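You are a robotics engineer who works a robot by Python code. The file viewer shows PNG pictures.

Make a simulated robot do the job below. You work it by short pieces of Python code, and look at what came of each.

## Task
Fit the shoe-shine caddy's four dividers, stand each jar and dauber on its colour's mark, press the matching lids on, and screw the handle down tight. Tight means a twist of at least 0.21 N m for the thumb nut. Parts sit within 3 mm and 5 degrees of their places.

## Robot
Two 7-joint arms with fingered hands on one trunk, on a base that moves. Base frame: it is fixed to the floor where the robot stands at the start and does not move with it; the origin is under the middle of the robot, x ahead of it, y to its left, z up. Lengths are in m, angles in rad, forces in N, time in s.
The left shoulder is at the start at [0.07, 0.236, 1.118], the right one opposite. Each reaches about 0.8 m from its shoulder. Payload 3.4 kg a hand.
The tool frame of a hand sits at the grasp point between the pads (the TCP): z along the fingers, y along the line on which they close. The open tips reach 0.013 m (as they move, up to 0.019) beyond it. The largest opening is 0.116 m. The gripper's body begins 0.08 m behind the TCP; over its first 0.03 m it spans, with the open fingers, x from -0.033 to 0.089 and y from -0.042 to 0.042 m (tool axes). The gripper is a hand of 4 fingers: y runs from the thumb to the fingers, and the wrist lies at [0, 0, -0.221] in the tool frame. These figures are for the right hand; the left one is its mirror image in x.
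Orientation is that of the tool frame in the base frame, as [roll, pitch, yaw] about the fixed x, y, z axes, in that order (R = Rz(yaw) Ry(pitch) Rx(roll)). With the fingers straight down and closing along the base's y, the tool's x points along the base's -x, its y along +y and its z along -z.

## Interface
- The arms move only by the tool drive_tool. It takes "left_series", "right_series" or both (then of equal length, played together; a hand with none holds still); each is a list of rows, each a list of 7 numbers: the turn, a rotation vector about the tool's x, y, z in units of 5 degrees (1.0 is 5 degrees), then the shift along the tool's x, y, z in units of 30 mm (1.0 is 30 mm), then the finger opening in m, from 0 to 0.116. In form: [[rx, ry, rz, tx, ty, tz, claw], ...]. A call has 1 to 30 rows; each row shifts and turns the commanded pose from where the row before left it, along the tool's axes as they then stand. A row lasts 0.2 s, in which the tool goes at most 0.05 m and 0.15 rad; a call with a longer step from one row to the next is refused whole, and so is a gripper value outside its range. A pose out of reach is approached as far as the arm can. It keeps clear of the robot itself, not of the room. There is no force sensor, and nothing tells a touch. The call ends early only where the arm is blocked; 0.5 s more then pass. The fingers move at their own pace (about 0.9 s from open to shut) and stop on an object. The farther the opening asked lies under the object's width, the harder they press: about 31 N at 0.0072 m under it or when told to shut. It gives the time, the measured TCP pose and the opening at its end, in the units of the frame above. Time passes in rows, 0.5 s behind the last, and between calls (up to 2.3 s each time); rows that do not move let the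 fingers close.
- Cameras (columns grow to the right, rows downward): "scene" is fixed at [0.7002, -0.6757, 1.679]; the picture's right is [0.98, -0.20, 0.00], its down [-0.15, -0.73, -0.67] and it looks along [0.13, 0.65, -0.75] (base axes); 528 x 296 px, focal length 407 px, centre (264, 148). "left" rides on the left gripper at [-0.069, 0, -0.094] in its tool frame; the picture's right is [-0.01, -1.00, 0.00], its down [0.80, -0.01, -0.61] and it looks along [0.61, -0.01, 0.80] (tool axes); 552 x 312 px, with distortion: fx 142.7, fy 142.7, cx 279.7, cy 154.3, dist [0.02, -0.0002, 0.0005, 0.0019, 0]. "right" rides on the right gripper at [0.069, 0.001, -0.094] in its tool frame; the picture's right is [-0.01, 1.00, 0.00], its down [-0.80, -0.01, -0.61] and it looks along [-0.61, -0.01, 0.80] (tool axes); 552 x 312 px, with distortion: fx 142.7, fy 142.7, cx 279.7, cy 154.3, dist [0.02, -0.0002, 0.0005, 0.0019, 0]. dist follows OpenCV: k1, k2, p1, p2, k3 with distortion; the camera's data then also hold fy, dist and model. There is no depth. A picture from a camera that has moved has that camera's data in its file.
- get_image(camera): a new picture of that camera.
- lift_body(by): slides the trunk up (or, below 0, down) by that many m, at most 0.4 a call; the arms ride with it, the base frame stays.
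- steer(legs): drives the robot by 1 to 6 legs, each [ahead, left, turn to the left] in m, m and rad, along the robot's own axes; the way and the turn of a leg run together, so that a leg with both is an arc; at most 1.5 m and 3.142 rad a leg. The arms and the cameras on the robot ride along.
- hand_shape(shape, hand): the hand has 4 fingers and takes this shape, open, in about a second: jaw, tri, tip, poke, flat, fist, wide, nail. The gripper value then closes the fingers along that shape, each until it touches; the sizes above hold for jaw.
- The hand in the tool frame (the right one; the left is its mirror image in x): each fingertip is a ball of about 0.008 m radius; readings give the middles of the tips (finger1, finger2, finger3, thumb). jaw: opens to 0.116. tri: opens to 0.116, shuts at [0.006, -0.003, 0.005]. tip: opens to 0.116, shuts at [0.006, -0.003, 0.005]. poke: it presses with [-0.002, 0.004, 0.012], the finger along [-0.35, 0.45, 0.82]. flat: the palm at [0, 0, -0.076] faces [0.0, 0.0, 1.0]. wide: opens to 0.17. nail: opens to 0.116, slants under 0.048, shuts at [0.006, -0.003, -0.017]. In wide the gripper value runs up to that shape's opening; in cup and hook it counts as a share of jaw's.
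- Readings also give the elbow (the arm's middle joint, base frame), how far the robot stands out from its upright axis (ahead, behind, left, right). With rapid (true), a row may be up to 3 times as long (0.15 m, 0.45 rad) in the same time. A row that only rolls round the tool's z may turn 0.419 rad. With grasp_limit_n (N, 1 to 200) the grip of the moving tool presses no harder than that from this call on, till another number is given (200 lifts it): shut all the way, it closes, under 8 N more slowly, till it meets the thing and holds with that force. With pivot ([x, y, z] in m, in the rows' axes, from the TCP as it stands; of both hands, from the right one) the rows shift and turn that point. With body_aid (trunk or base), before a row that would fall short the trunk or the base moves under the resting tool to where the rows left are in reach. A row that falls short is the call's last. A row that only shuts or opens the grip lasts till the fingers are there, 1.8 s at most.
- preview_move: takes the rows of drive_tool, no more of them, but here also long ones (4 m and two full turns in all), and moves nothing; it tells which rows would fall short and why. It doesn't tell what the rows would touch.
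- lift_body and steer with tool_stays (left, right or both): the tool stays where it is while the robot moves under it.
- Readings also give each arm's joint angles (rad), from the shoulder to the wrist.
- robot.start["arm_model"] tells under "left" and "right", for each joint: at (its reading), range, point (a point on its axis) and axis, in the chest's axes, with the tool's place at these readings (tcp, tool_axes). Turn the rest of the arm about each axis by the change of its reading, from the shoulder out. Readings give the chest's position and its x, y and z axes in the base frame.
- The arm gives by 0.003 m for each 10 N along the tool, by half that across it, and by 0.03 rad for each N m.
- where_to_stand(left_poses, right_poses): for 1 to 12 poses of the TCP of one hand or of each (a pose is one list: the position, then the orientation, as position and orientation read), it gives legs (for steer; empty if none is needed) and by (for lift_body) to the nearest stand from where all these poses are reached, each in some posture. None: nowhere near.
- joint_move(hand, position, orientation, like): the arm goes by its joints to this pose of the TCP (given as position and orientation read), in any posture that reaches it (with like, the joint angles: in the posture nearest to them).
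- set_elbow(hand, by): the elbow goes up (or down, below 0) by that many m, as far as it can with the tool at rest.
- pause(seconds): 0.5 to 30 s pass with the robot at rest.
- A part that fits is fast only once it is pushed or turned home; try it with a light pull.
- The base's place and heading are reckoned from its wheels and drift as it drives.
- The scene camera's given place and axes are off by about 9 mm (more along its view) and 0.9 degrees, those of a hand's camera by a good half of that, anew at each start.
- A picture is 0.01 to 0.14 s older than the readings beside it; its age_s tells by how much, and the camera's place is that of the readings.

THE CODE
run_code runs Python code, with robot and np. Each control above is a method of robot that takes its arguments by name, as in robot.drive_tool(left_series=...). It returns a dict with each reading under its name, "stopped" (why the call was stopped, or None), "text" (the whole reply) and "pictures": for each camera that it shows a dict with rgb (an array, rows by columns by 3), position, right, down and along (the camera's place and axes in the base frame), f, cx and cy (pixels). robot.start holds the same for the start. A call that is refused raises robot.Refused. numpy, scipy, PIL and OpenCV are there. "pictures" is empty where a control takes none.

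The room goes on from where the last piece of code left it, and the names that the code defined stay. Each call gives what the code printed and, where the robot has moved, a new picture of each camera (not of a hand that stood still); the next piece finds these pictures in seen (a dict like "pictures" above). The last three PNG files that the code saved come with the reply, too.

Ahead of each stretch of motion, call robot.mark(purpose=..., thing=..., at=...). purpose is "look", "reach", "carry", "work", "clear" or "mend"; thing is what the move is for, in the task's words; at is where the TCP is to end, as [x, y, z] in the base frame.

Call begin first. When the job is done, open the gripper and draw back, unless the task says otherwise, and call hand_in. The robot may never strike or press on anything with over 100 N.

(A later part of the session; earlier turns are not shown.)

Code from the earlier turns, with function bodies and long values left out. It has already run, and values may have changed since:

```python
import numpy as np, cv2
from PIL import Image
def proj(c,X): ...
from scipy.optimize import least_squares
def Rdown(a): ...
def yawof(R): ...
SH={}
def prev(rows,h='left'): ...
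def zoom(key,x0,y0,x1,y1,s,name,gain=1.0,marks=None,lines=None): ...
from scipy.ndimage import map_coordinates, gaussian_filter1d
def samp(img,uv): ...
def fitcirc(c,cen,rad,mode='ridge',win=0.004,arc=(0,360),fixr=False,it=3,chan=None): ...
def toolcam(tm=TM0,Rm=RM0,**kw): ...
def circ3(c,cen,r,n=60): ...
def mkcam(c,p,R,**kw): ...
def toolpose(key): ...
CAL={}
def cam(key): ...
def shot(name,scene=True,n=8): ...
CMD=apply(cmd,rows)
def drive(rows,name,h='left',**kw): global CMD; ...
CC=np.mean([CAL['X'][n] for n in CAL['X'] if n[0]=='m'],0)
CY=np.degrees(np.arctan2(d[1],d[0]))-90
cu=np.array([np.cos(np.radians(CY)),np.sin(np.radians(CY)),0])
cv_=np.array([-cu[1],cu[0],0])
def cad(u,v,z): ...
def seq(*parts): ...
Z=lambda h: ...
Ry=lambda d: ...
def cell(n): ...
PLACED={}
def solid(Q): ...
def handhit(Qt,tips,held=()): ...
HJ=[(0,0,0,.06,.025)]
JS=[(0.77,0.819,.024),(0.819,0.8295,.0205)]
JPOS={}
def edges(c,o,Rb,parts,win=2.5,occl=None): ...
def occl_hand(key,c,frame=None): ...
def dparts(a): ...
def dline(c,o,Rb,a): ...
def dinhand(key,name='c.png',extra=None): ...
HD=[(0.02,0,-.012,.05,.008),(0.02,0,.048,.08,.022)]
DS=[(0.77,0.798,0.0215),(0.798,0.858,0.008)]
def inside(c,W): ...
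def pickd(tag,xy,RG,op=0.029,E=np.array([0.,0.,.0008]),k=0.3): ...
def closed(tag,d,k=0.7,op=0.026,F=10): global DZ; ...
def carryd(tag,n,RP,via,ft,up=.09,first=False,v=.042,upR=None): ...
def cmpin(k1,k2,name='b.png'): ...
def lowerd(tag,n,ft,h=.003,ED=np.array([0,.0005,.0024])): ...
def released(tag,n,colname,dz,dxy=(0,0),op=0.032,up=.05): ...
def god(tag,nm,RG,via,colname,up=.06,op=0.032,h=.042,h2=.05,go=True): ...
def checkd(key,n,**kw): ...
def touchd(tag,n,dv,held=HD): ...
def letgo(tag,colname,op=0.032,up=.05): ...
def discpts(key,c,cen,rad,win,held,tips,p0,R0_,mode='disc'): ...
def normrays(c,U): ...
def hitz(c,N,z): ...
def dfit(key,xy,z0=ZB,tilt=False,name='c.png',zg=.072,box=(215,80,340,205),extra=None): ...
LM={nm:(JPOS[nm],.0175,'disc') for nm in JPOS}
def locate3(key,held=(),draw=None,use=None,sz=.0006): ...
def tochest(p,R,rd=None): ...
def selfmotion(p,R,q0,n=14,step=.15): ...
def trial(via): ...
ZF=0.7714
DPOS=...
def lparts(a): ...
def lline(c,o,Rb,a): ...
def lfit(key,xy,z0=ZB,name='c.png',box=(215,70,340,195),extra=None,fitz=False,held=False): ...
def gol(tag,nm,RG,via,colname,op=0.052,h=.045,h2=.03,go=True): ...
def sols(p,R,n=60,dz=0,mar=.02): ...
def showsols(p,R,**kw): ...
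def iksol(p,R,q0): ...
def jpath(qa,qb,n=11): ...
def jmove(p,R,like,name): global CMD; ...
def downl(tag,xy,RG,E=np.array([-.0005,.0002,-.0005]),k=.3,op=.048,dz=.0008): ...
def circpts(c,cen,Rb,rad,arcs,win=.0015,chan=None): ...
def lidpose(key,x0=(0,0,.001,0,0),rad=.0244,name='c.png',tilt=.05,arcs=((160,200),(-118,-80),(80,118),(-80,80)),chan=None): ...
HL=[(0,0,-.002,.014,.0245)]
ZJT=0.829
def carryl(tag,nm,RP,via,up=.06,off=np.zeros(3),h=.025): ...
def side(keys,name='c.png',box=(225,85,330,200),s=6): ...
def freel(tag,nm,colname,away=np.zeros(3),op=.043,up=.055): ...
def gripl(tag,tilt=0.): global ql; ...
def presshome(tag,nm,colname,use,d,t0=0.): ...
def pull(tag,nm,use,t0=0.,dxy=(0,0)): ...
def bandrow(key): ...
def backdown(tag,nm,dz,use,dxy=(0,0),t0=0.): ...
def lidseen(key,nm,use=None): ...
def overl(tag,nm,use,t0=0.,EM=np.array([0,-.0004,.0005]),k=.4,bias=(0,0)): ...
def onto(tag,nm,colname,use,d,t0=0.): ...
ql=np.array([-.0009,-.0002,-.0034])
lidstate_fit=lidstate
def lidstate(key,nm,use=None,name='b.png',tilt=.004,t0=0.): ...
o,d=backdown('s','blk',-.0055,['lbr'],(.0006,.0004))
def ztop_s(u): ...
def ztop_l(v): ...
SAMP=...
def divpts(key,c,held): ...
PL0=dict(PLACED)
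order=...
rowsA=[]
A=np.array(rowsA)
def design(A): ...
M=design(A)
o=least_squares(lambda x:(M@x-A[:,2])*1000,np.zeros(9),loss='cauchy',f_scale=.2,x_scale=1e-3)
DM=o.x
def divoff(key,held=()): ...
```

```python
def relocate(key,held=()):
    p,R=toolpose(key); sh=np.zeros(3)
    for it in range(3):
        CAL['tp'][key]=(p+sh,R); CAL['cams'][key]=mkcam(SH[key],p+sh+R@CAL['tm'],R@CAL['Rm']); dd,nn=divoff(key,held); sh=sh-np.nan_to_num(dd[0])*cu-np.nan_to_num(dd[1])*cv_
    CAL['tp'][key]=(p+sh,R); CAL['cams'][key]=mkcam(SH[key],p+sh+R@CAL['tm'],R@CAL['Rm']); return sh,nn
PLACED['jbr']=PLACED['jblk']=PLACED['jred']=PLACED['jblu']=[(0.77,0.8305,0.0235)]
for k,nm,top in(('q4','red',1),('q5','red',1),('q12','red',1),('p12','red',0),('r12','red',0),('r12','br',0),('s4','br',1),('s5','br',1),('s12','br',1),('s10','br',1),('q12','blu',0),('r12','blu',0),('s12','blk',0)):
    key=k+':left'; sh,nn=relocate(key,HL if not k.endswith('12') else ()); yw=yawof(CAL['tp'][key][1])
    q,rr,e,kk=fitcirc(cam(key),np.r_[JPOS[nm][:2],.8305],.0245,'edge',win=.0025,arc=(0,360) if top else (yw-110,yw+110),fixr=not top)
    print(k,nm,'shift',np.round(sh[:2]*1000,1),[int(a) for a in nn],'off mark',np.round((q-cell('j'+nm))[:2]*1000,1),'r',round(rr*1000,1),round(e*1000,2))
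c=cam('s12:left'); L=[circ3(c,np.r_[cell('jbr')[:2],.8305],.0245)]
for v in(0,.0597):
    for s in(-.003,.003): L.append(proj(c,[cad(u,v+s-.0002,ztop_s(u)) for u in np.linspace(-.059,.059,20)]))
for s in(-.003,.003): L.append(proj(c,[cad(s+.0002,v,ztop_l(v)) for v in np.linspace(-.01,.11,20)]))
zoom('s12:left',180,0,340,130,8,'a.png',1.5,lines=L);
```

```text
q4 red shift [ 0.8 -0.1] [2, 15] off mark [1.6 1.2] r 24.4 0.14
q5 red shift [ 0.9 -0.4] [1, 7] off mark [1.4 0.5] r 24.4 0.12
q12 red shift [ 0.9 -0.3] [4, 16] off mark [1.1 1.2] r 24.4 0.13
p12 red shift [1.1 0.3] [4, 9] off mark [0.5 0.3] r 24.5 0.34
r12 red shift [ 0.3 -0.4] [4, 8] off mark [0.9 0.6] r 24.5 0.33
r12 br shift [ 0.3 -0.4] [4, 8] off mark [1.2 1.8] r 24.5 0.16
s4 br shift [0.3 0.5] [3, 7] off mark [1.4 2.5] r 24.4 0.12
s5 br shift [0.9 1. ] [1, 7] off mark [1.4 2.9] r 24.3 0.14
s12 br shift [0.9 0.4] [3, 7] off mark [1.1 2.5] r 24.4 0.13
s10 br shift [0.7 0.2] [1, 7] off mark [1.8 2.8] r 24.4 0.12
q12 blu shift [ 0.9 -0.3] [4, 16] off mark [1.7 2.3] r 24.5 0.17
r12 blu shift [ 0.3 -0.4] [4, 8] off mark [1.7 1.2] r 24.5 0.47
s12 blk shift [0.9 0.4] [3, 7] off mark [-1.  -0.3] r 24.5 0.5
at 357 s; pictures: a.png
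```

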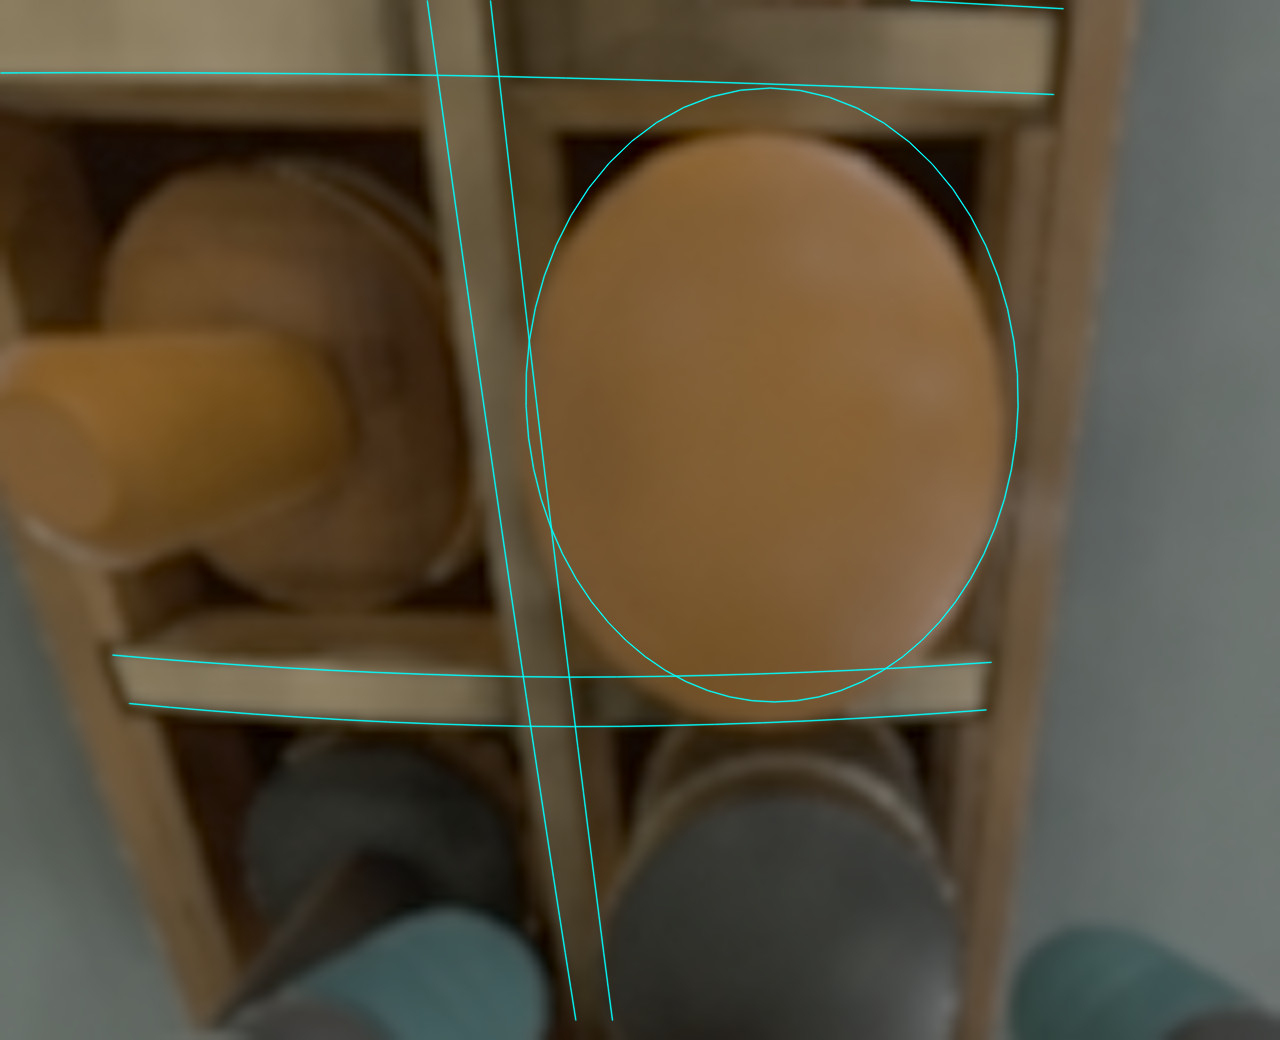

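```python
def relocate(key,held=()):
    p,R=toolpose(key); sh=np.zeros(3)
    for it in range(3):
        CAL['tp'][key]=(p+sh,R); CAL['cams'][key]=mkcam(SH[key],p+sh+R@CAL['tm'],R@CAL['Rm']); dd,nn=divoff(key,held); sh=sh-np.nan_to_num(dd[0])*cu-np.nan_to_num(dd[1])*cv_
    CAL['tp'][key]=(p+sh,R); CAL['cams'][key]=mkcam(SH[key],p+sh+R@CAL['tm'],R@CAL['Rm']); print(key,'by dividers',np.round(sh[:2]*1000,1),[int(a) for a in nn]); return p+sh,R
def lidat(key,nm,top=False,name=None):
    yw=yawof(CAL['tp'][key][1]); q,rr,e,kk=fitcirc(cam(key),np.r_[JPOS[nm][:2],.8305],.0244,'edge',win=.0025,arc=(0,360) if top else (yw-110,yw+110),fixr=not top)
    o=(q-cell('j'+nm))[:2]; print('  ',nm,'off mark',np.round(o*1000,1),'r',round(rr*1000,1),round(e*1000,2))
    if name: u,v=proj(cam(key),q)[0].astype(int); zoom(key,u-60,max(0,v-60),u+60,max(0,v-60)+120,7,name,1.5,lines=[circ3(cam(key),q,rr)])
    return o
JPOS['br'][:2]=cell('jbr')[:2]+[.00125,.0025]; JPOS['red'][:2]=cell('jred')[:2]+[.0013,.001]; JPOS['blu'][:2]=cell('jblu')[:2]+[.0017,.0017]; JPOS['blk'][:2]=cell('jblk')[:2]+[-.001,-.0003]
RB=Rdown(CY+90); g=np.r_[JPOS['br'][:2],.8305]; EF=np.array([0,.0005,0])
robot.mark(purpose='mend',thing='brown jar',at=g.tolist())
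r=drive(seq(([(g+Z(.045)-EF,RB)],.046,dict(v=.03))),'t1'); shot('t1',False,6); relocate('t1:left'); lidat('t1:left','br',name='a.png'); lidat('t1:left','red',True,'b.png'); lidat('t1:left','blk')
```

```text
t 358.4 stop None p [ 0.9664 -0.1542  0.8772] yaw 89.67 lean [-0.26  0.29] w 0.0455 q [0.794, 0.899, -1.168, 1.62, 1.094, -1.37, 0.911] elb [0.7637, 0.0657, 1.1763] chest [0.4558, -0.305, 1.3004]
   meas-cmd [0.6 1.5 1.7] [ 0.29  0.26 -0.09]
t1 pose [ 0.9664 -0.1541  0.8772] yaw 89.61 lean [-0.27  0.31] tips [[-0.0195, 0.0312, 0.0046], [0.0186, 0.0307, 0.0039], [0.0192, -0.0309, 0.0057], [-0.0185, -0.0313, 0.0048]]
t1:left by dividers [0.6 1.2] [6, 8]
   br off mark [0.9 2.8] r 24.4 0.34
   red off mark [1.1 1.1] r 24.4 0.1
   blk off mark [-0.7 -0.5] r 24.4 0.78
at 358 s; pictures: scene, left, a.png, b.png
```

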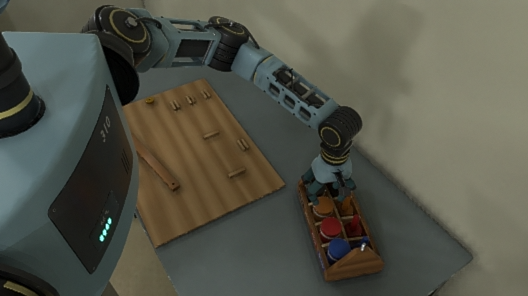

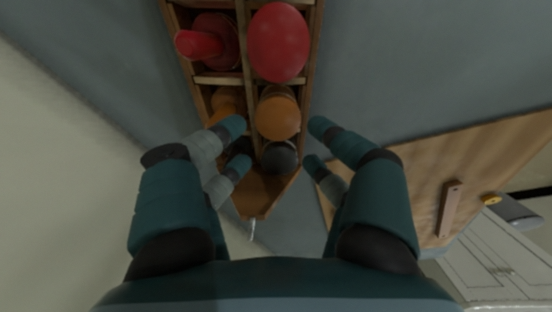

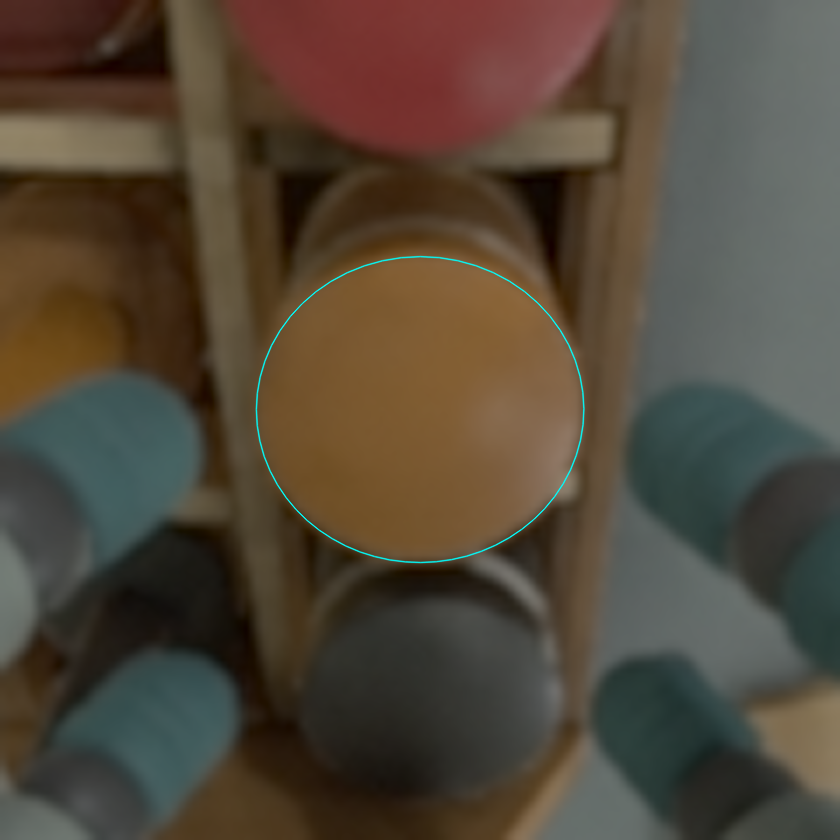

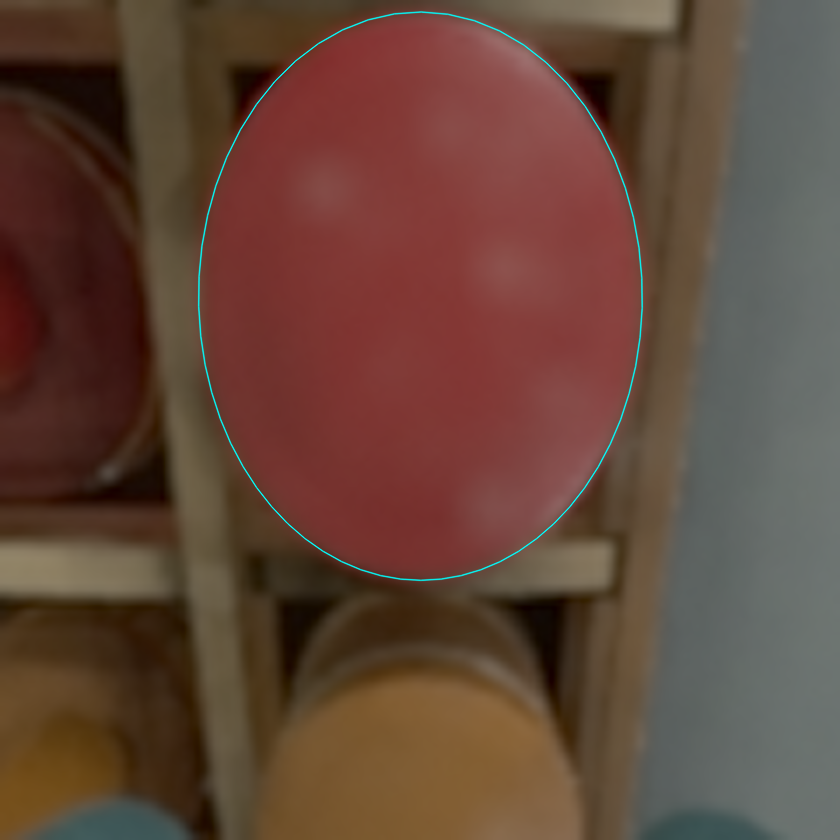

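```python
JPOS['red'][:2]=cell('jred')[:2]+[.0012,.00105]; LM.clear(); LM['lred']=(np.r_[JPOS['red'][:2],.8305],.0244,'edge')
JPOS['br'][:2]=cell('jbr')[:2]+[.0011,.0026]; g=np.r_[JPOS['br'][:2],.8300]
r=drive(seq(([(g-np.array([.0006,.0014,.0005]),RB)],.044,dict(v=.016))),'t2'); shot('t2',False,6); p,R=locate3('t2:left',[],sz=.0004); print(np.round(p,4),'tool-lid',np.round((p-g)*1000,1)); x2=lidpose('t2:left',np.r_[R.T@(np.r_[g[:2],.8305]-p),0,0],tilt=.004,arcs=((-112,112),),name='b.png'); print(np.round((p+R@x2[:3]-cell('jbr'))*1000,1))
```

```text
t 359.8 stop None p [ 0.9658 -0.1561  0.8308] yaw 89.61 lean [-0.04 -0.17] w 0.0432 q [0.735, 0.831, -1.192, 1.497, 1.047, -1.265, 0.878] elb [0.7626, 0.0508, 1.1576] chest [0.4558, -0.3051, 1.3004]
   meas-cmd [0.7 0.4 1.3] [-0.17  0.03 -0.14]
t2 pose [ 0.9656 -0.156   0.8305] yaw 89.61 lean [-0.07 -0.19] tips [[-0.0188, 0.0301, 0.0053], [0.0195, 0.0297, 0.0044], [0.0189, -0.0305, 0.0049], [-0.0183, -0.0297, 0.0054]]
locate3 [0.21 0.74 0.05] [-0.  0.  0.] {'lred': 69} med 0.1
[ 0.9658 -0.1552  0.8306] tool-lid [ 0.1 -0.1  0.6]
t2:left lid top in tool [ 0.4 -0.1  0.2] tilt [-0.1  0. ] pts 75 med 0.17
[  1.    2.8 830.4]
at 360 s; pictures: scene, left, b.png
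```

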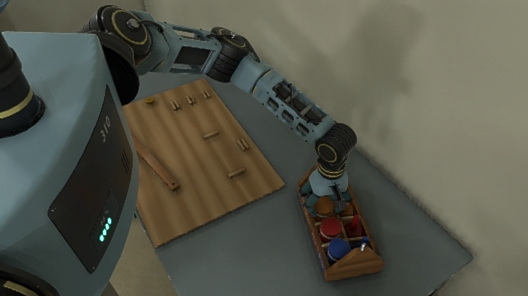

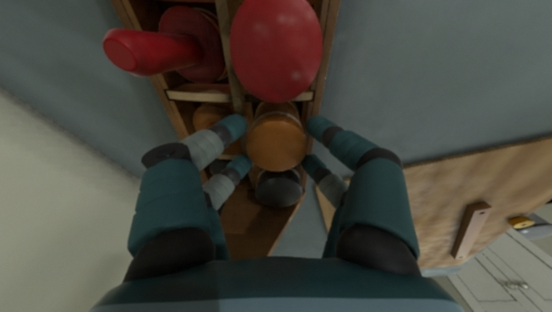

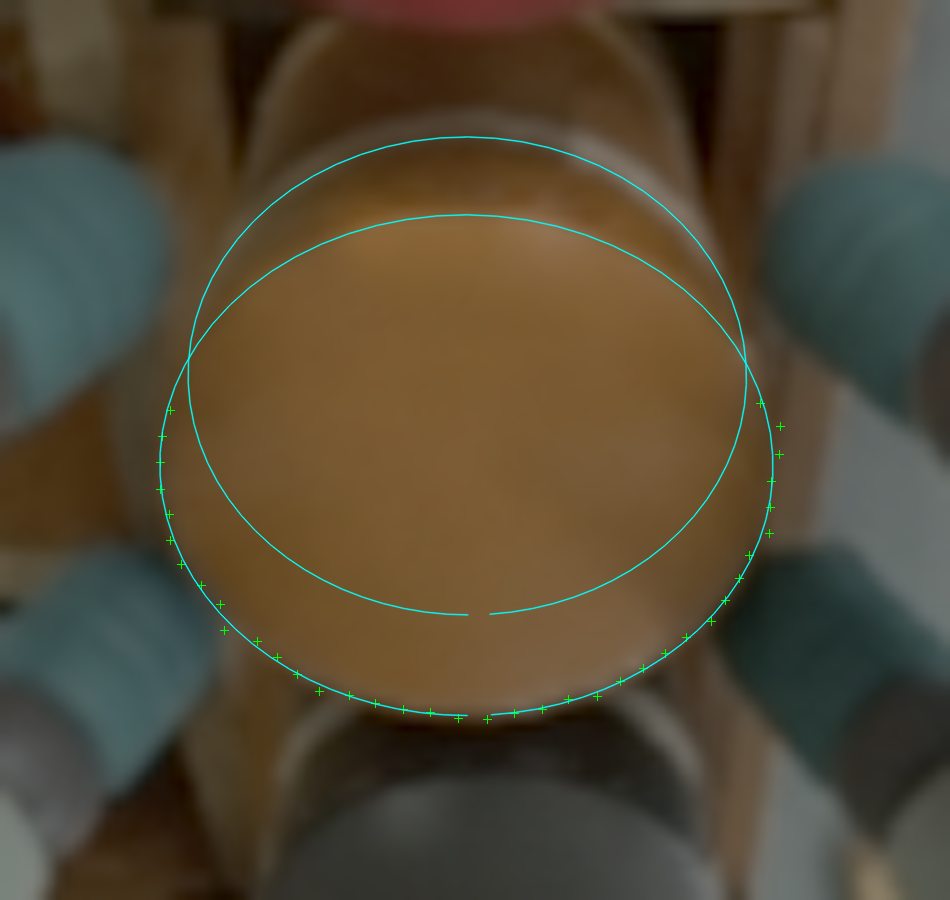

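```python
lidstate=lidstate_fit; ql=x2[:3].copy(); c0=CMD[0].copy(); sh=np.array([-.0009,-.0026,0])
r=drive(seq(('grip',0.0),([(c0+Z(.003),CMD[1])],0.0),([(c0+sh+Z(.003),CMD[1])],0.0),([(c0+sh+Z(.0003),CMD[1])],0.0)),'t3',grasp_limit_n=10); shot('t3',False,6); p,R,d=lidstate('t3:left','br'); o=(p+R@ql-cell('jbr')); print('off mark',np.round(o*1000,1),bandrow('t2'),bandrow('t3'))
```

```text
t 361.7 stop None p [ 0.9646 -0.1587  0.8315] yaw 89.61 lean [ 0.03 -0.17] w 0.0318 q [0.737, 0.827, -1.192, 1.503, 1.042, -1.271, 0.887] elb [0.7621, 0.0516, 1.1577] chest [0.456, -0.3051, 1.3004]
   meas-cmd [0.4 0.4 1.7] [-0.17 -0.03 -0.14]
t3 pose [ 0.965  -0.1588  0.8318] yaw 89.61 lean [ 0.01 -0.17] tips [[-0.019, 0.0232, 0.0046], [0.0192, 0.023, 0.0048], [0.0194, -0.0227, 0.0041], [-0.0193, -0.0231, 0.004]]
locate3 [ 0.32  0.7  -0.37] [0.02 0.   0.  ] {'lred': 74} med 0.1
t3:left lid top in tool [ 0.8 -0.1 -0.4] tilt [0.3 0.1] pts 75 med 0.18
tool-cmd [1.1 1.  1.7] lid top - jar top [-0.5 -2.3  2.9]
off mark [  0.6   0.3 831.9] (np.float64(111.0), np.float64(113.9)) (np.float64(111.9), np.float64(114.5))
at 362 s; pictures: scene, left, b.png
```

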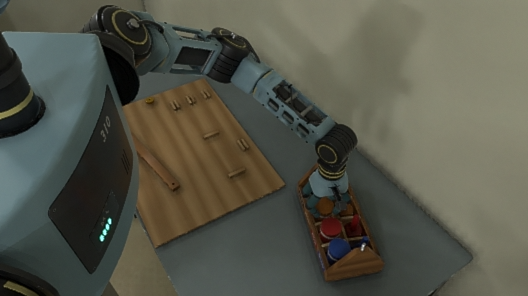

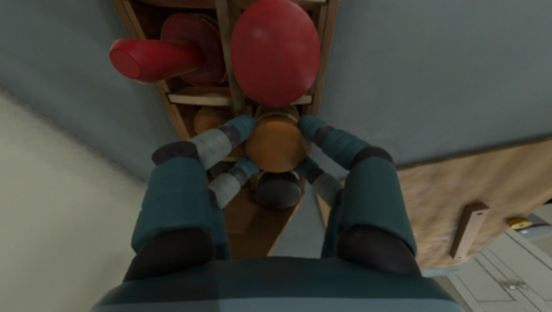

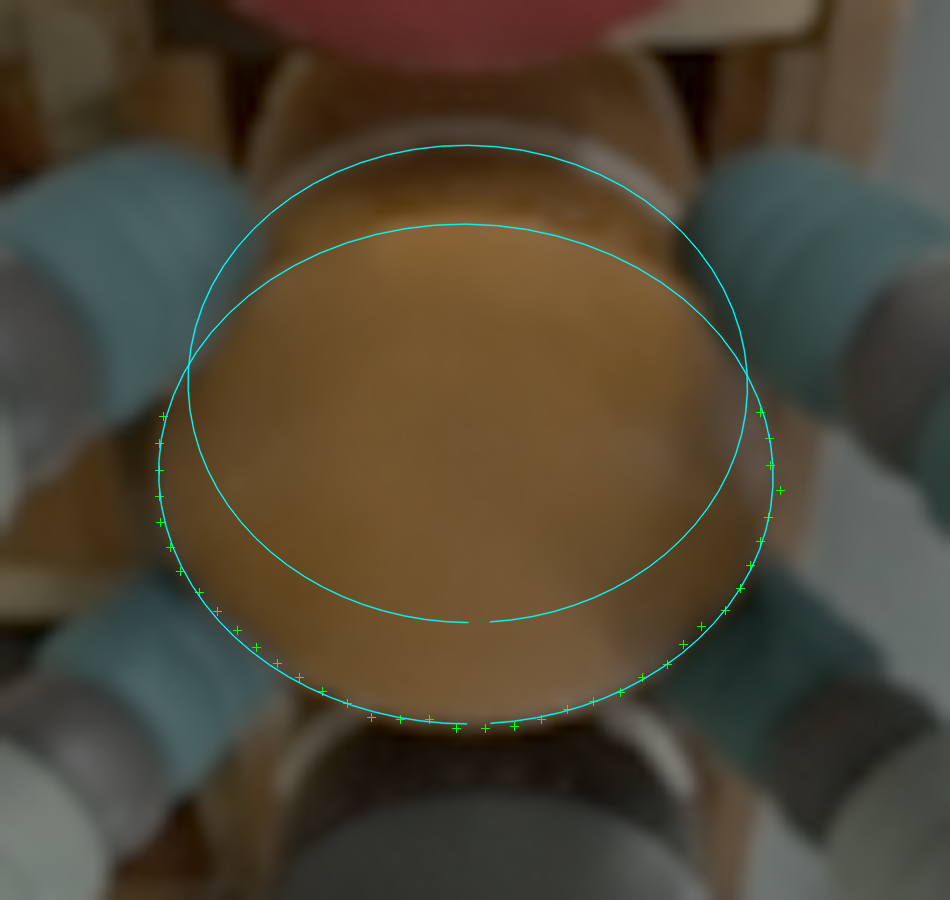

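```python
r=drive(seq(([(CMD[0]+Z(-.0012),CMD[1])],0.0),('grip',.043)),'t4'); shot('t4',False,6); ql=np.array([.0005,0,0]); p,R,d=lidstate('t4:left','br'); o=(p+R@ql-cell('jbr')); print('off mark',np.round(o*1000,1))
if np.linalg.norm(o[:2])<.0017:
    JPOS['br'][:2]=cell('jbr')[:2]+o[:2]
    robot.mark(purpose='look',thing='blue jar',at=[.9645,-.212,.89])
    r=drive(seq(([(CMD[0]+Z(.055),CMD[1]),(np.array([.9645,-.212,.89]),CMD[1])],.043,dict(v=.025,blend=.012))),'t5'); shot('t5',True,8); relocate('t5:left'); lidat('t5:left','blu',True,'a.png'); lidat('t5:left','red'); lidat('t5:left','br')
```

```text
t 363.1 stop None p [ 0.9646 -0.1579  0.8298] yaw 89.61 lean [ 0.03 -0.17] w 0.0431 q [0.735, 0.824, -1.192, 1.496, 1.042, -1.267, 0.883] elb [0.763, 0.0479, 1.1556] chest [0.4558, -0.3051, 1.3004]
   meas-cmd [0.4 1.2 1.2] [-0.17 -0.03 -0.14]
t4 pose [ 0.965  -0.1577  0.8295] yaw 89.60 lean [-0.01 -0.21] tips [[-0.0194, 0.0291, 0.0047], [0.02, 0.0289, 0.0041], [0.0193, -0.0287, 0.0033], [-0.0187, -0.0285, 0.0044]]
locate3 [ 0.3  -0.35 -0.02] [-0.  0.  0.] {'lred': 74} med 0.1
t4:left lid top in tool [ 0.6 -0.3 -0.9] tilt [-0.  0.] pts 75 med 0.16
tool-cmd [1.1 1.1 0.8] lid top - jar top [-0.6 -2.4  1.3]
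off mark [  0.5   0.2 830.3]
t 364.7 stop None p [ 0.962  -0.2113  0.8917] yaw 89.61 lean [-0.03 -0.06] w 0.0434 q [0.841, 0.763, -1.182, 1.607, 1.059, -1.442, 1.014] elb [0.783, 0.0313, 1.1652] chest [0.4557, -0.3054, 1.3009]
   meas-cmd [-2.5  0.7  1.7] [-0.06  0.03 -0.14]
t5 pose [ 0.9623 -0.2115  0.8915] yaw 89.64 lean [-0.06 -0.09] tips [[-0.0194, 0.0291, 0.0047], [0.02, 0.0289, 0.0041], [0.0193, -0.0287, 0.0033], [-0.0187, -0.0285, 0.0044]]
t5:left by dividers [1.2 0.3] [4, 9]
   blu off mark [1.7 1.8] r 24.6 0.13
   red off mark [1.3 1.5] r 24.4 0.25
   br off mark [0.4 0.6] r 24.4 0.37
at 365 s; pictures: scene, left, b.png, a.png
```

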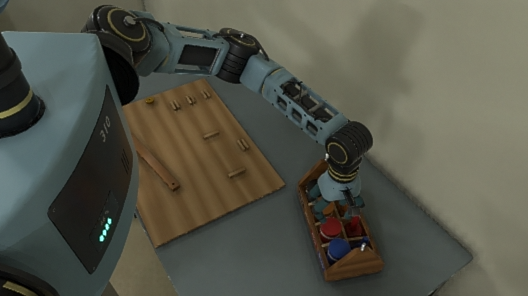

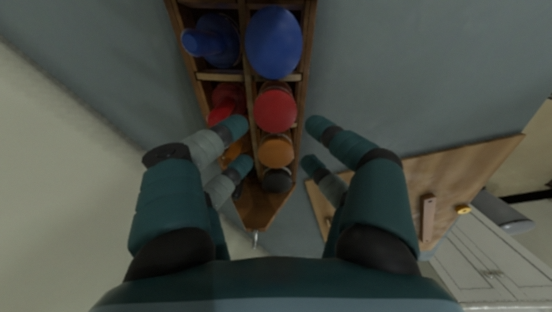

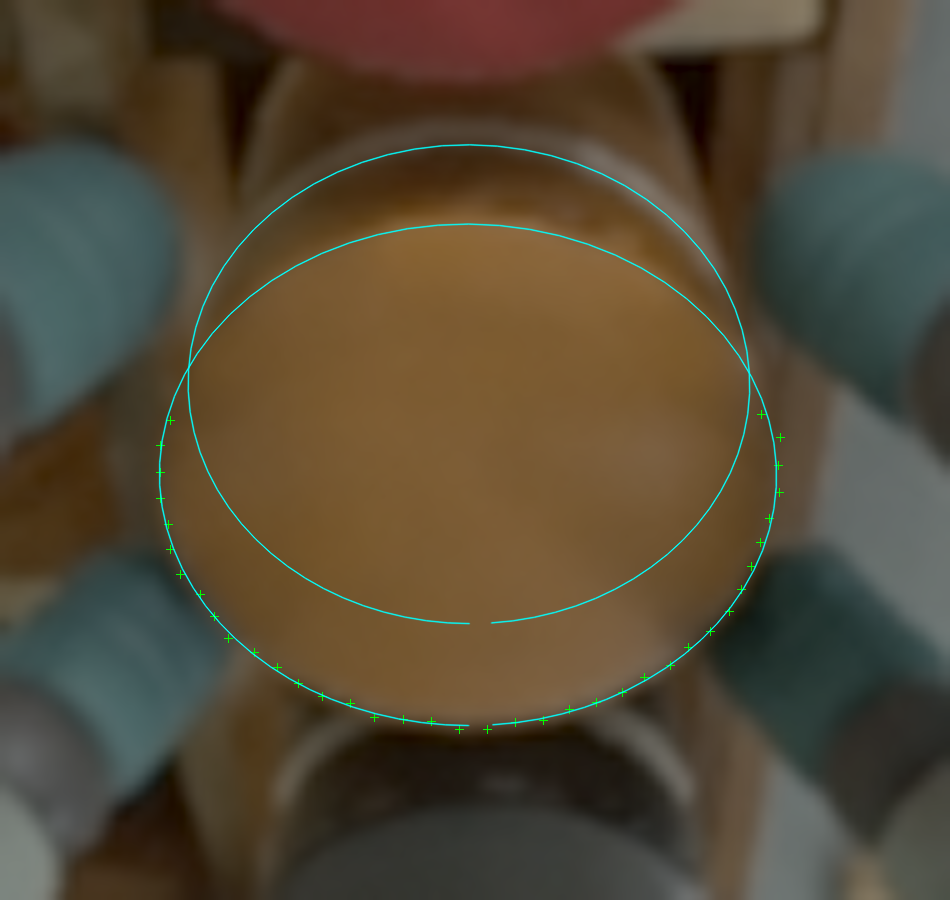

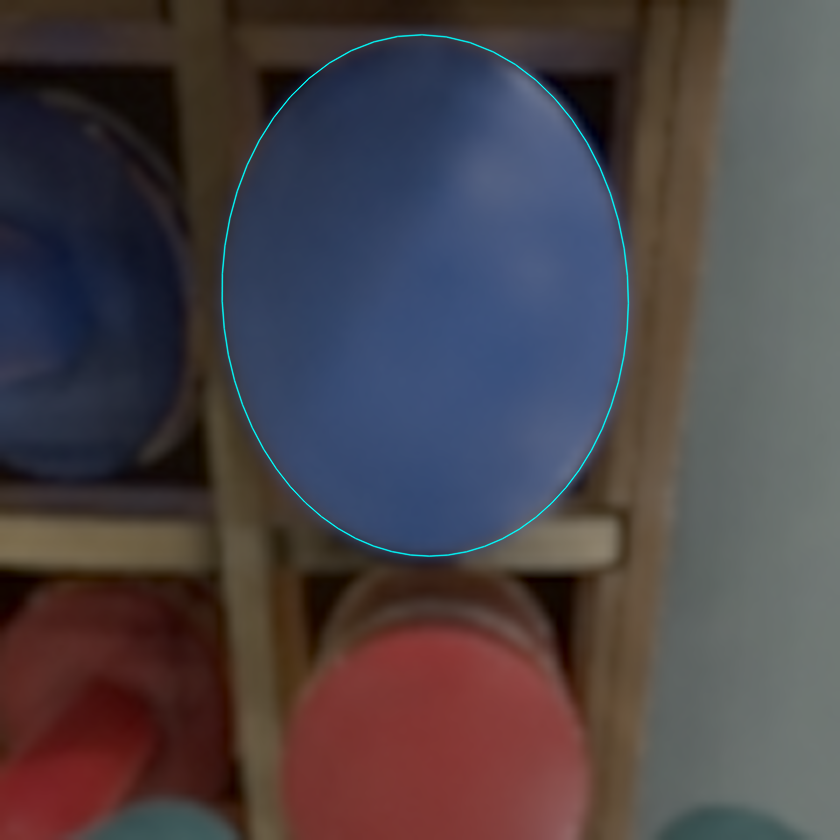

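```python
JPOS['blu'][:2]=cell('jblu')[:2]+[.0017,.0018]
def checkd2(key,n,name):
    PLACED.pop(n,None); c=cam(key); u,v=proj(c,cell(n)+Z(.825))[0].astype(int); x0,y0=max(0,u-55),max(0,v-45)
    q,foot=dfit(key,DPOS[n[1:]],z0=ZF,extra=inside,name=name,box=(x0,y0,x0+110,y0+90)); PLACED[n]=DS
    qc,rr,e,k=fitcirc(c,np.r_[q,ZF+.0865],.005,'edge',win=.0012,it=1); print('  ',key,n,'off',np.round((q-cell(n)[:2])*1000,1),'cap',np.round((qc[:2]-cell(n)[:2])*1000,1),round(rr*1000,1)); return np.array(Image.open(name))
T=[checkd2('t5:left','dblu','a.png'),checkd2('t1:left','dred','a.png'),checkd2('s12:left','dbr','a.png'),checkd2('r12:left','dblk','a.png')]
Image.fromarray(np.vstack([np.hstack(T[:2]),np.hstack(T[2:])])).save('a.png')
```

```text
dauber [ 1.0235 -0.2769] tilt [-0. -0.] foot [ 1.0235 -0.2769  0.7714] pts [90, 72] med 0.24
   t5:left dblu off [-0.   0.5] cap [0.  0.2] 5.2
dauber [ 1.0233 -0.2173] tilt [ 0. -0.] foot [ 1.0233 -0.2173  0.7714] pts [101, 83] med 0.32
   t1:left dred off [-0.5  0.4] cap [-0.4  0.3] 4.8
dauber [ 1.0235 -0.1575] tilt [0. 0.] foot [ 1.0235 -0.1575  0.7714] pts [90, 80] med 0.29
   s12:left dbr off [-0.6  0.5] cap [-0.4  0.7] 5.2
dauber [ 1.0242 -0.0976] tilt [-0. -0.] foot [ 1.0242 -0.0976  0.7714] pts [62, 68] med 0.3
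   r12:left dblk off [-0.2  0.7] cap [0.5 0.6] 4.7
at 365 s; pictures: a.png
```

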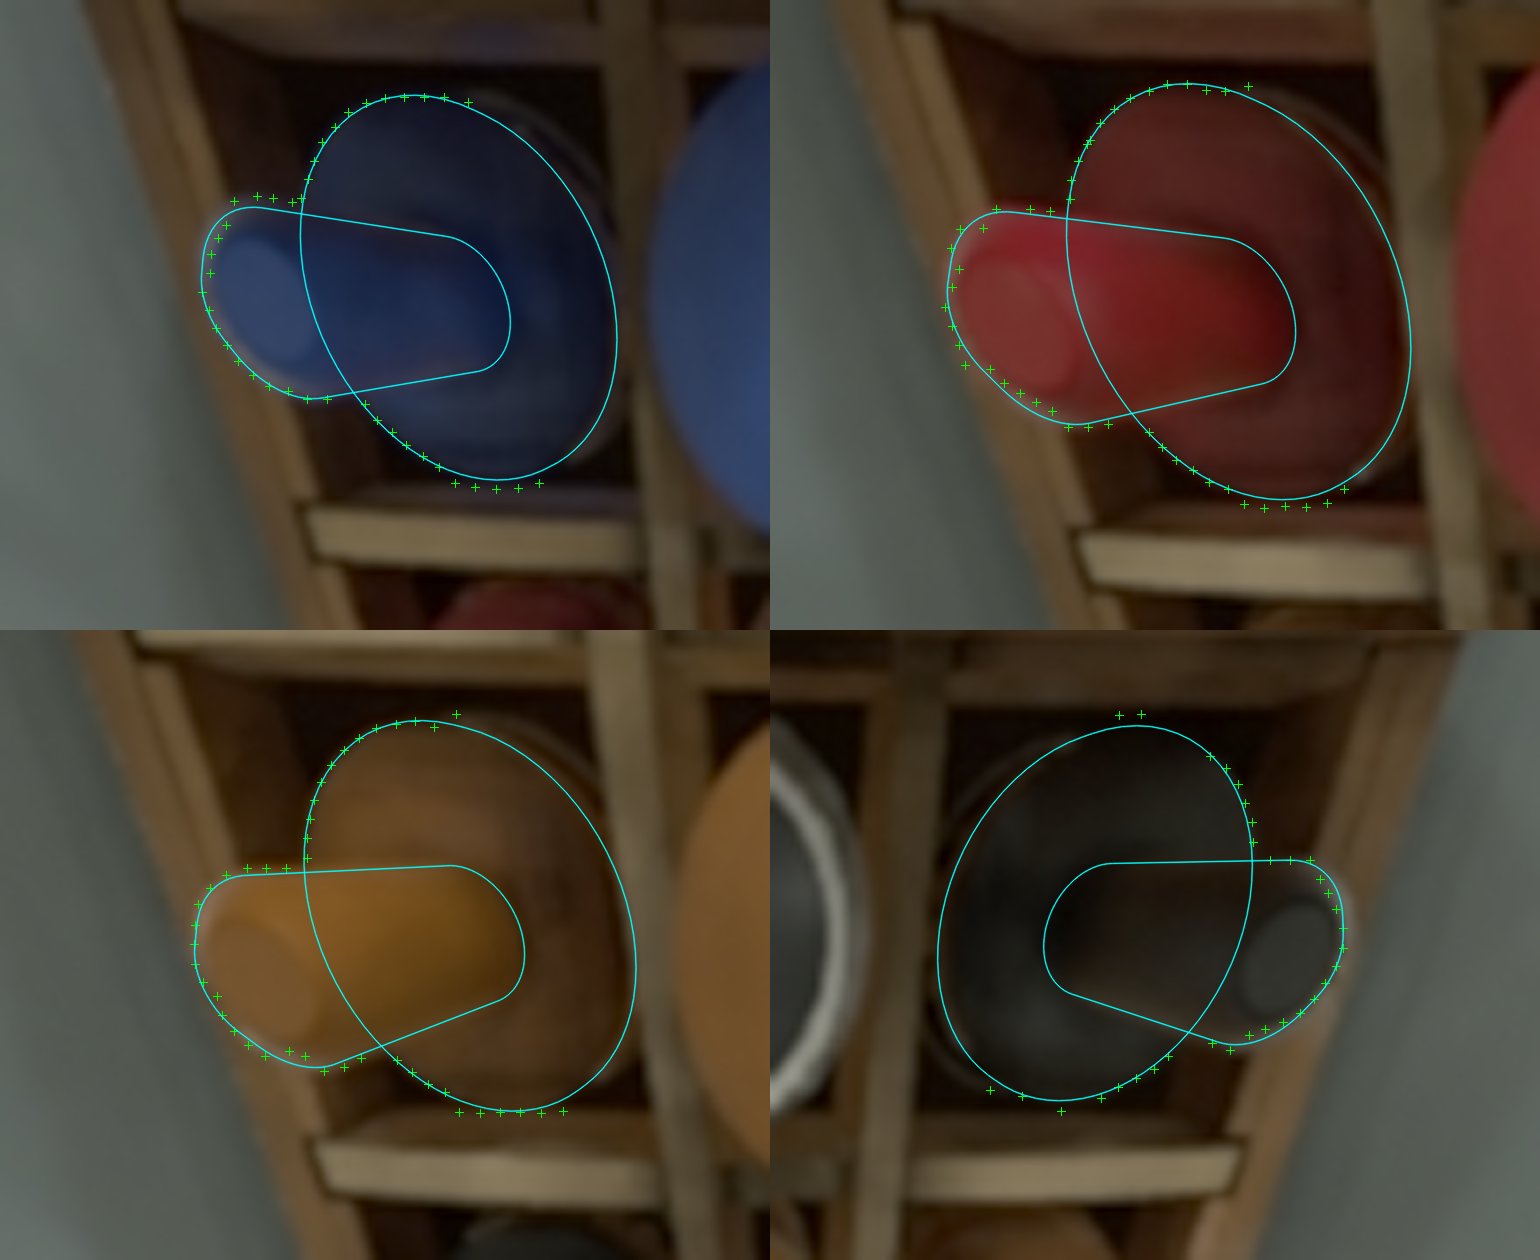

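```python
RB=Rdown(CY+270)@Ry(2.0); g=np.r_[JPOS['blu'][:2],.8300]
rows=seq(([(np.array([.96,-.235,.915]),Rdown(20)),(np.array([.96,-.255,.915]),Rdown(310)@Ry(1)),(g+[-.0005,.002,.065],RB),(g+[-.0005,.001,.04],RB)],.044,dict(v=.02,w=.145,blend=.008))); print(len(rows)); r=prev(rows)
if 'every row' in r['text']:
    robot.mark(purpose='mend',thing='blue jar',at=g.tolist())
    r=drive(rows,'u1'); shot('u1',True,6); p,R=locate3('u1:left',[],sz=.0004); lidat('u1:left','blu',name='a.png'); print((p-CMD[0])*1000)
```

```text
27
preview: every row is in reach
left fingertips at the last pose, as now bent (base frame): [[0.936, -0.255, 0.865], [0.936, -0.293, 0.867], [0.994, -0.293, 0.867], [0.994, -0.255, 0.866]]
t 370.7 stop None p [ 0.9632 -0.2731  0.869 ] yaw 269.93 lean [-0.15 -1.83] w 0.0439 q [1.054, 0.607, -1.504, 1.45, 1.183, -1.269, -2.018] elb [0.813, -0.0154, 1.1847] chest [0.456, -0.3063, 1.3016]
   meas-cmd [-2.   1.1 -1. ] [0.17 0.15 0.17]
u1 pose [ 0.9637 -0.273   0.8694] yaw 269.87 lean [-0.14 -1.84] tips [[-0.0191, 0.03, 0.0048], [0.02, 0.0289, 0.0041], [0.0193, -0.0287, 0.0033], [-0.0178, -0.0309, 0.004]]
locate3 [ 0.77  0.53 -0.18] [-0.01 -0.   -0.01] {'lred': 90} med 0.09
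   blu off mark [1.6 2.2] r 24.4 0.25
[-0.7998  1.7879 -0.7905]
at 371 s; pictures: scene, left, a.png
```

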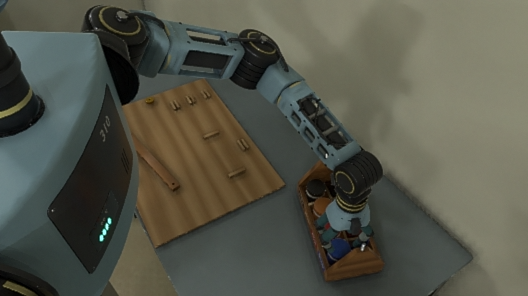

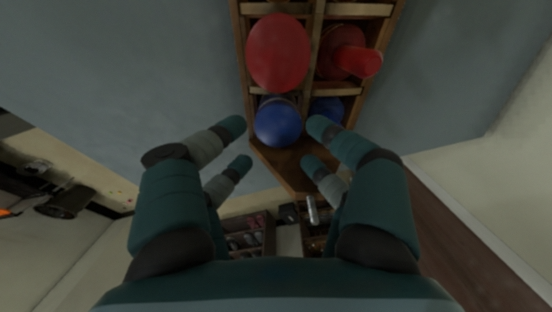

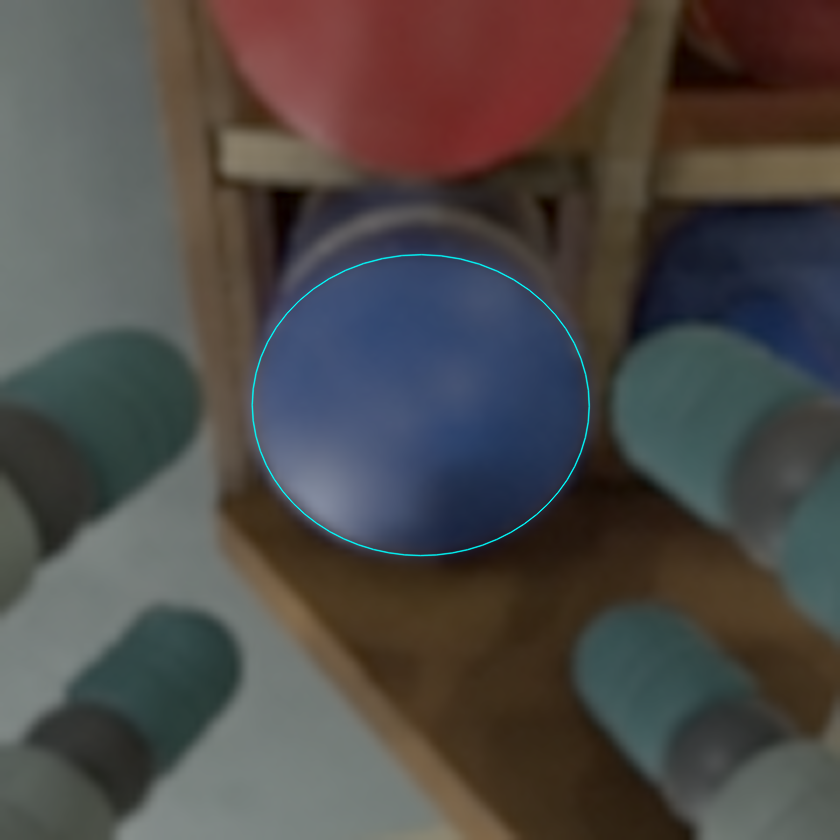

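```python
r=drive(seq(([(g+[0,.0003,0]-np.array([.0003,.0009,.0002]),RB)],.044,dict(v=.016))),'u2'); shot('u2',False,6); p,R=locate3('u2:left',[],sz=.0004); print(np.round(p,4),'tool-lid',np.round((p-g)*1000,1),(p-CMD[0])*1000); x2=lidpose('u2:left',np.r_[R.T@(np.r_[g[:2],.8305]-p),0,-.033],tilt=.004,arcs=((-112,112),),name='b.png'); print(np.round((p+R@x2[:3]-cell('jblu'))*1000,1))
```

```text
t 372.1 stop None p [ 0.9643 -0.2745  0.8287] yaw 269.93 lean [-0.21 -1.72] w 0.0439 q [0.997, 0.543, -1.52, 1.323, 1.155, -1.19, -2.059] elb [0.8098, -0.0269, 1.1696] chest [0.4561, -0.3064, 1.3016]
   meas-cmd [-1.1  1.3 -1.1] [0.28 0.2  0.17]
u2 pose [ 0.9647 -0.2745  0.8292] yaw 269.89 lean [-0.16 -1.77] tips [[-0.0191, 0.03, 0.0048], [0.02, 0.0289, 0.0041], [0.0193, -0.0287, 0.0033], [-0.0178, -0.0309, 0.004]]
locate3 [0.63 0.46 0.17] [ 0.01 -0.   -0.  ] {'lred': 74} med 0.09
[ 0.9653 -0.2741  0.8294] tool-lid [-0.4  1.1 -0.6] [-0.0881  1.7456 -0.4114]
u2:left lid top in tool [ 0.9 -0.5 -1.1] tilt [-0.1 -1.8] pts 75 med 0.17
[  1.9   2.1 830.5]
at 372 s; pictures: scene, left, b.png
```

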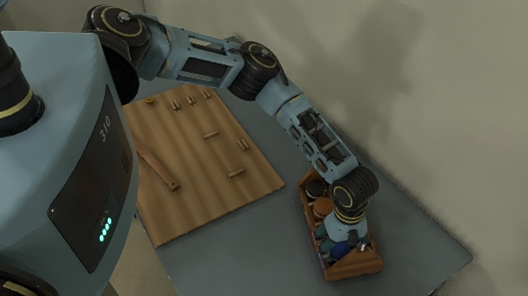

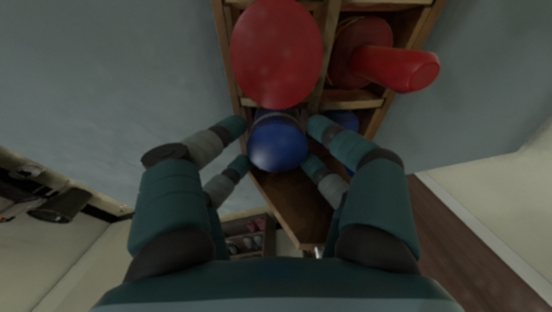

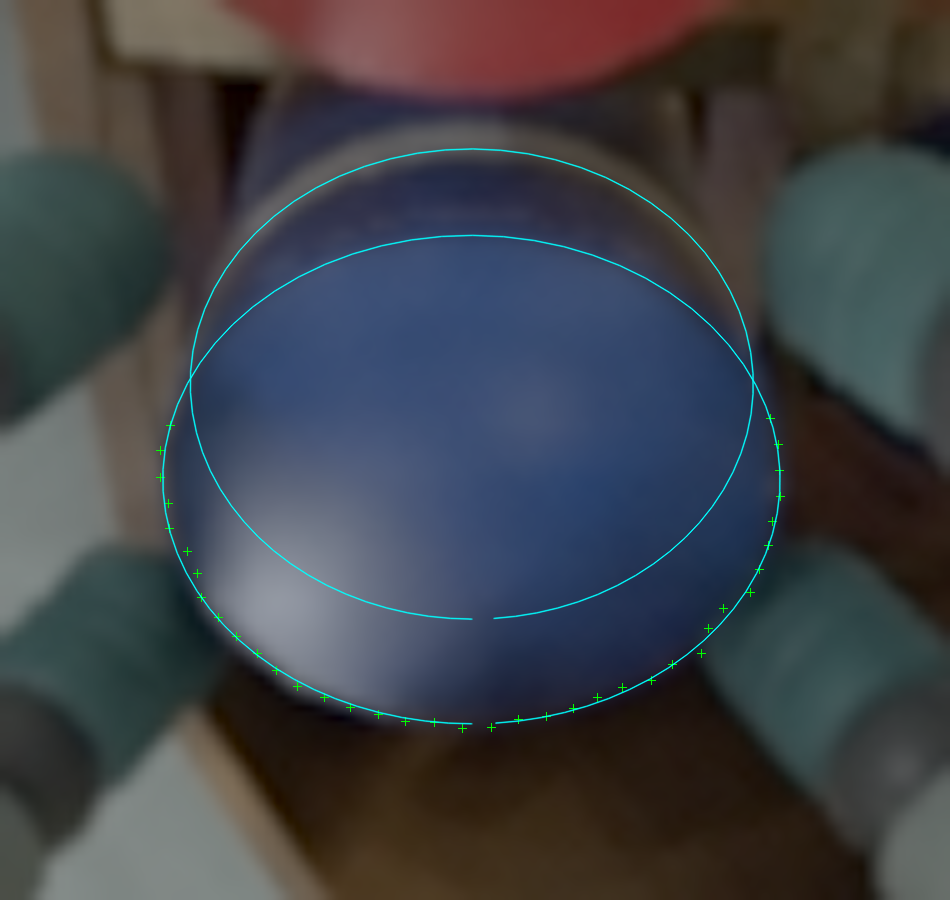

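```python
ql=x2[:3].copy(); c0=CMD[0].copy(); sh=np.array([-.0015,-.0013,0])
r=drive(seq(('grip',0.0),([(c0+Z(.003),CMD[1])],0.0),([(c0+sh+Z(.003),CMD[1])],0.0),([(c0+sh+Z(-.0004),CMD[1])],0.0)),'u3',grasp_limit_n=10); shot('u3',False,6); p,R,d=lidstate('u3:left','blu',t0=1.8); o=(p+R@ql-cell('jblu')); print('off mark',np.round(o*1000,1),bandrow('u2'),bandrow('u3'))
if np.linalg.norm(o[:2])<.0015 and o[2]<.8322:
    JPOS['blu'][:2]=cell('jblu')[:2]+o[:2]; freel('u','blu','blue',away=.003*cv_); p,R=locate3('u12:left',[],sz=.0004); lidat('u12:left','blu',name='a.png')
```

```text
t 374.3 stop None p [ 0.9622 -0.2762  0.8286] yaw 269.87 lean [-0.04 -1.78] w 0.031 q [0.995, 0.538, -1.52, 1.325, 1.15, -1.192, -2.053] elb [0.8112, -0.0297, 1.1659] chest [0.4563, -0.3064, 1.3016]
   meas-cmd [-1.7  0.9 -0.8] [0.22 0.03 0.12]
u3 pose [ 0.9629 -0.2763  0.8289] yaw 269.87 lean [-0.09 -1.81] tips [[-0.0188, 0.0241, 0.0041], [0.0187, 0.023, 0.0049], [0.0193, -0.024, 0.0045], [-0.0189, -0.0217, 0.0037]]
locate3 [ 1.19 -0.13  0.25] [ 0.01 -0.   -0.01] {'lred': 70} med 0.09
u3:left lid top in tool [ 0.6 -0.4 -1.4] tilt [-0.1 -1.6] pts 75 med 0.23
tool-cmd [ 0.2  0.7 -0.3] lid top - jar top [-1.2 -1.8  1.6]
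off mark [  0.5  -0.  830.6] (np.float64(112.2), np.float64(115.8)) (np.float64(112.2), np.float64(115.3))
t 376.5 stop None p [ 0.9625 -0.2739  0.8847] yaw 269.87 lean [-0.04 -1.78] w 0.0421 q [1.091, 0.627, -1.511, 1.494, 1.206, -1.292, -1.998] elb [0.817, -0.0117, 1.1937] chest [0.4554, -0.3048, 1.301]
   meas-cmd [-1.4  0.2  0.3] [0.22 0.03 0.12]
u12 pose [ 0.963  -0.2738  0.8848] yaw 269.86 lean [-0.07 -1.81] tips [[-0.0189, 0.0285, 0.0051], [0.0196, 0.0293, 0.0054], [0.0192, -0.0292, 0.0053], [-0.0181, -0.0288, 0.0045]]
locate3 [ 1.02  1.04 -0.4 ] [-0.01 -0.   -0.01] {'lred': 90} med 0.13
   blu off mark [ 0.2 -0.4] r 24.4 0.26
at 377 s; pictures: scene, left, b.png, a.png
```

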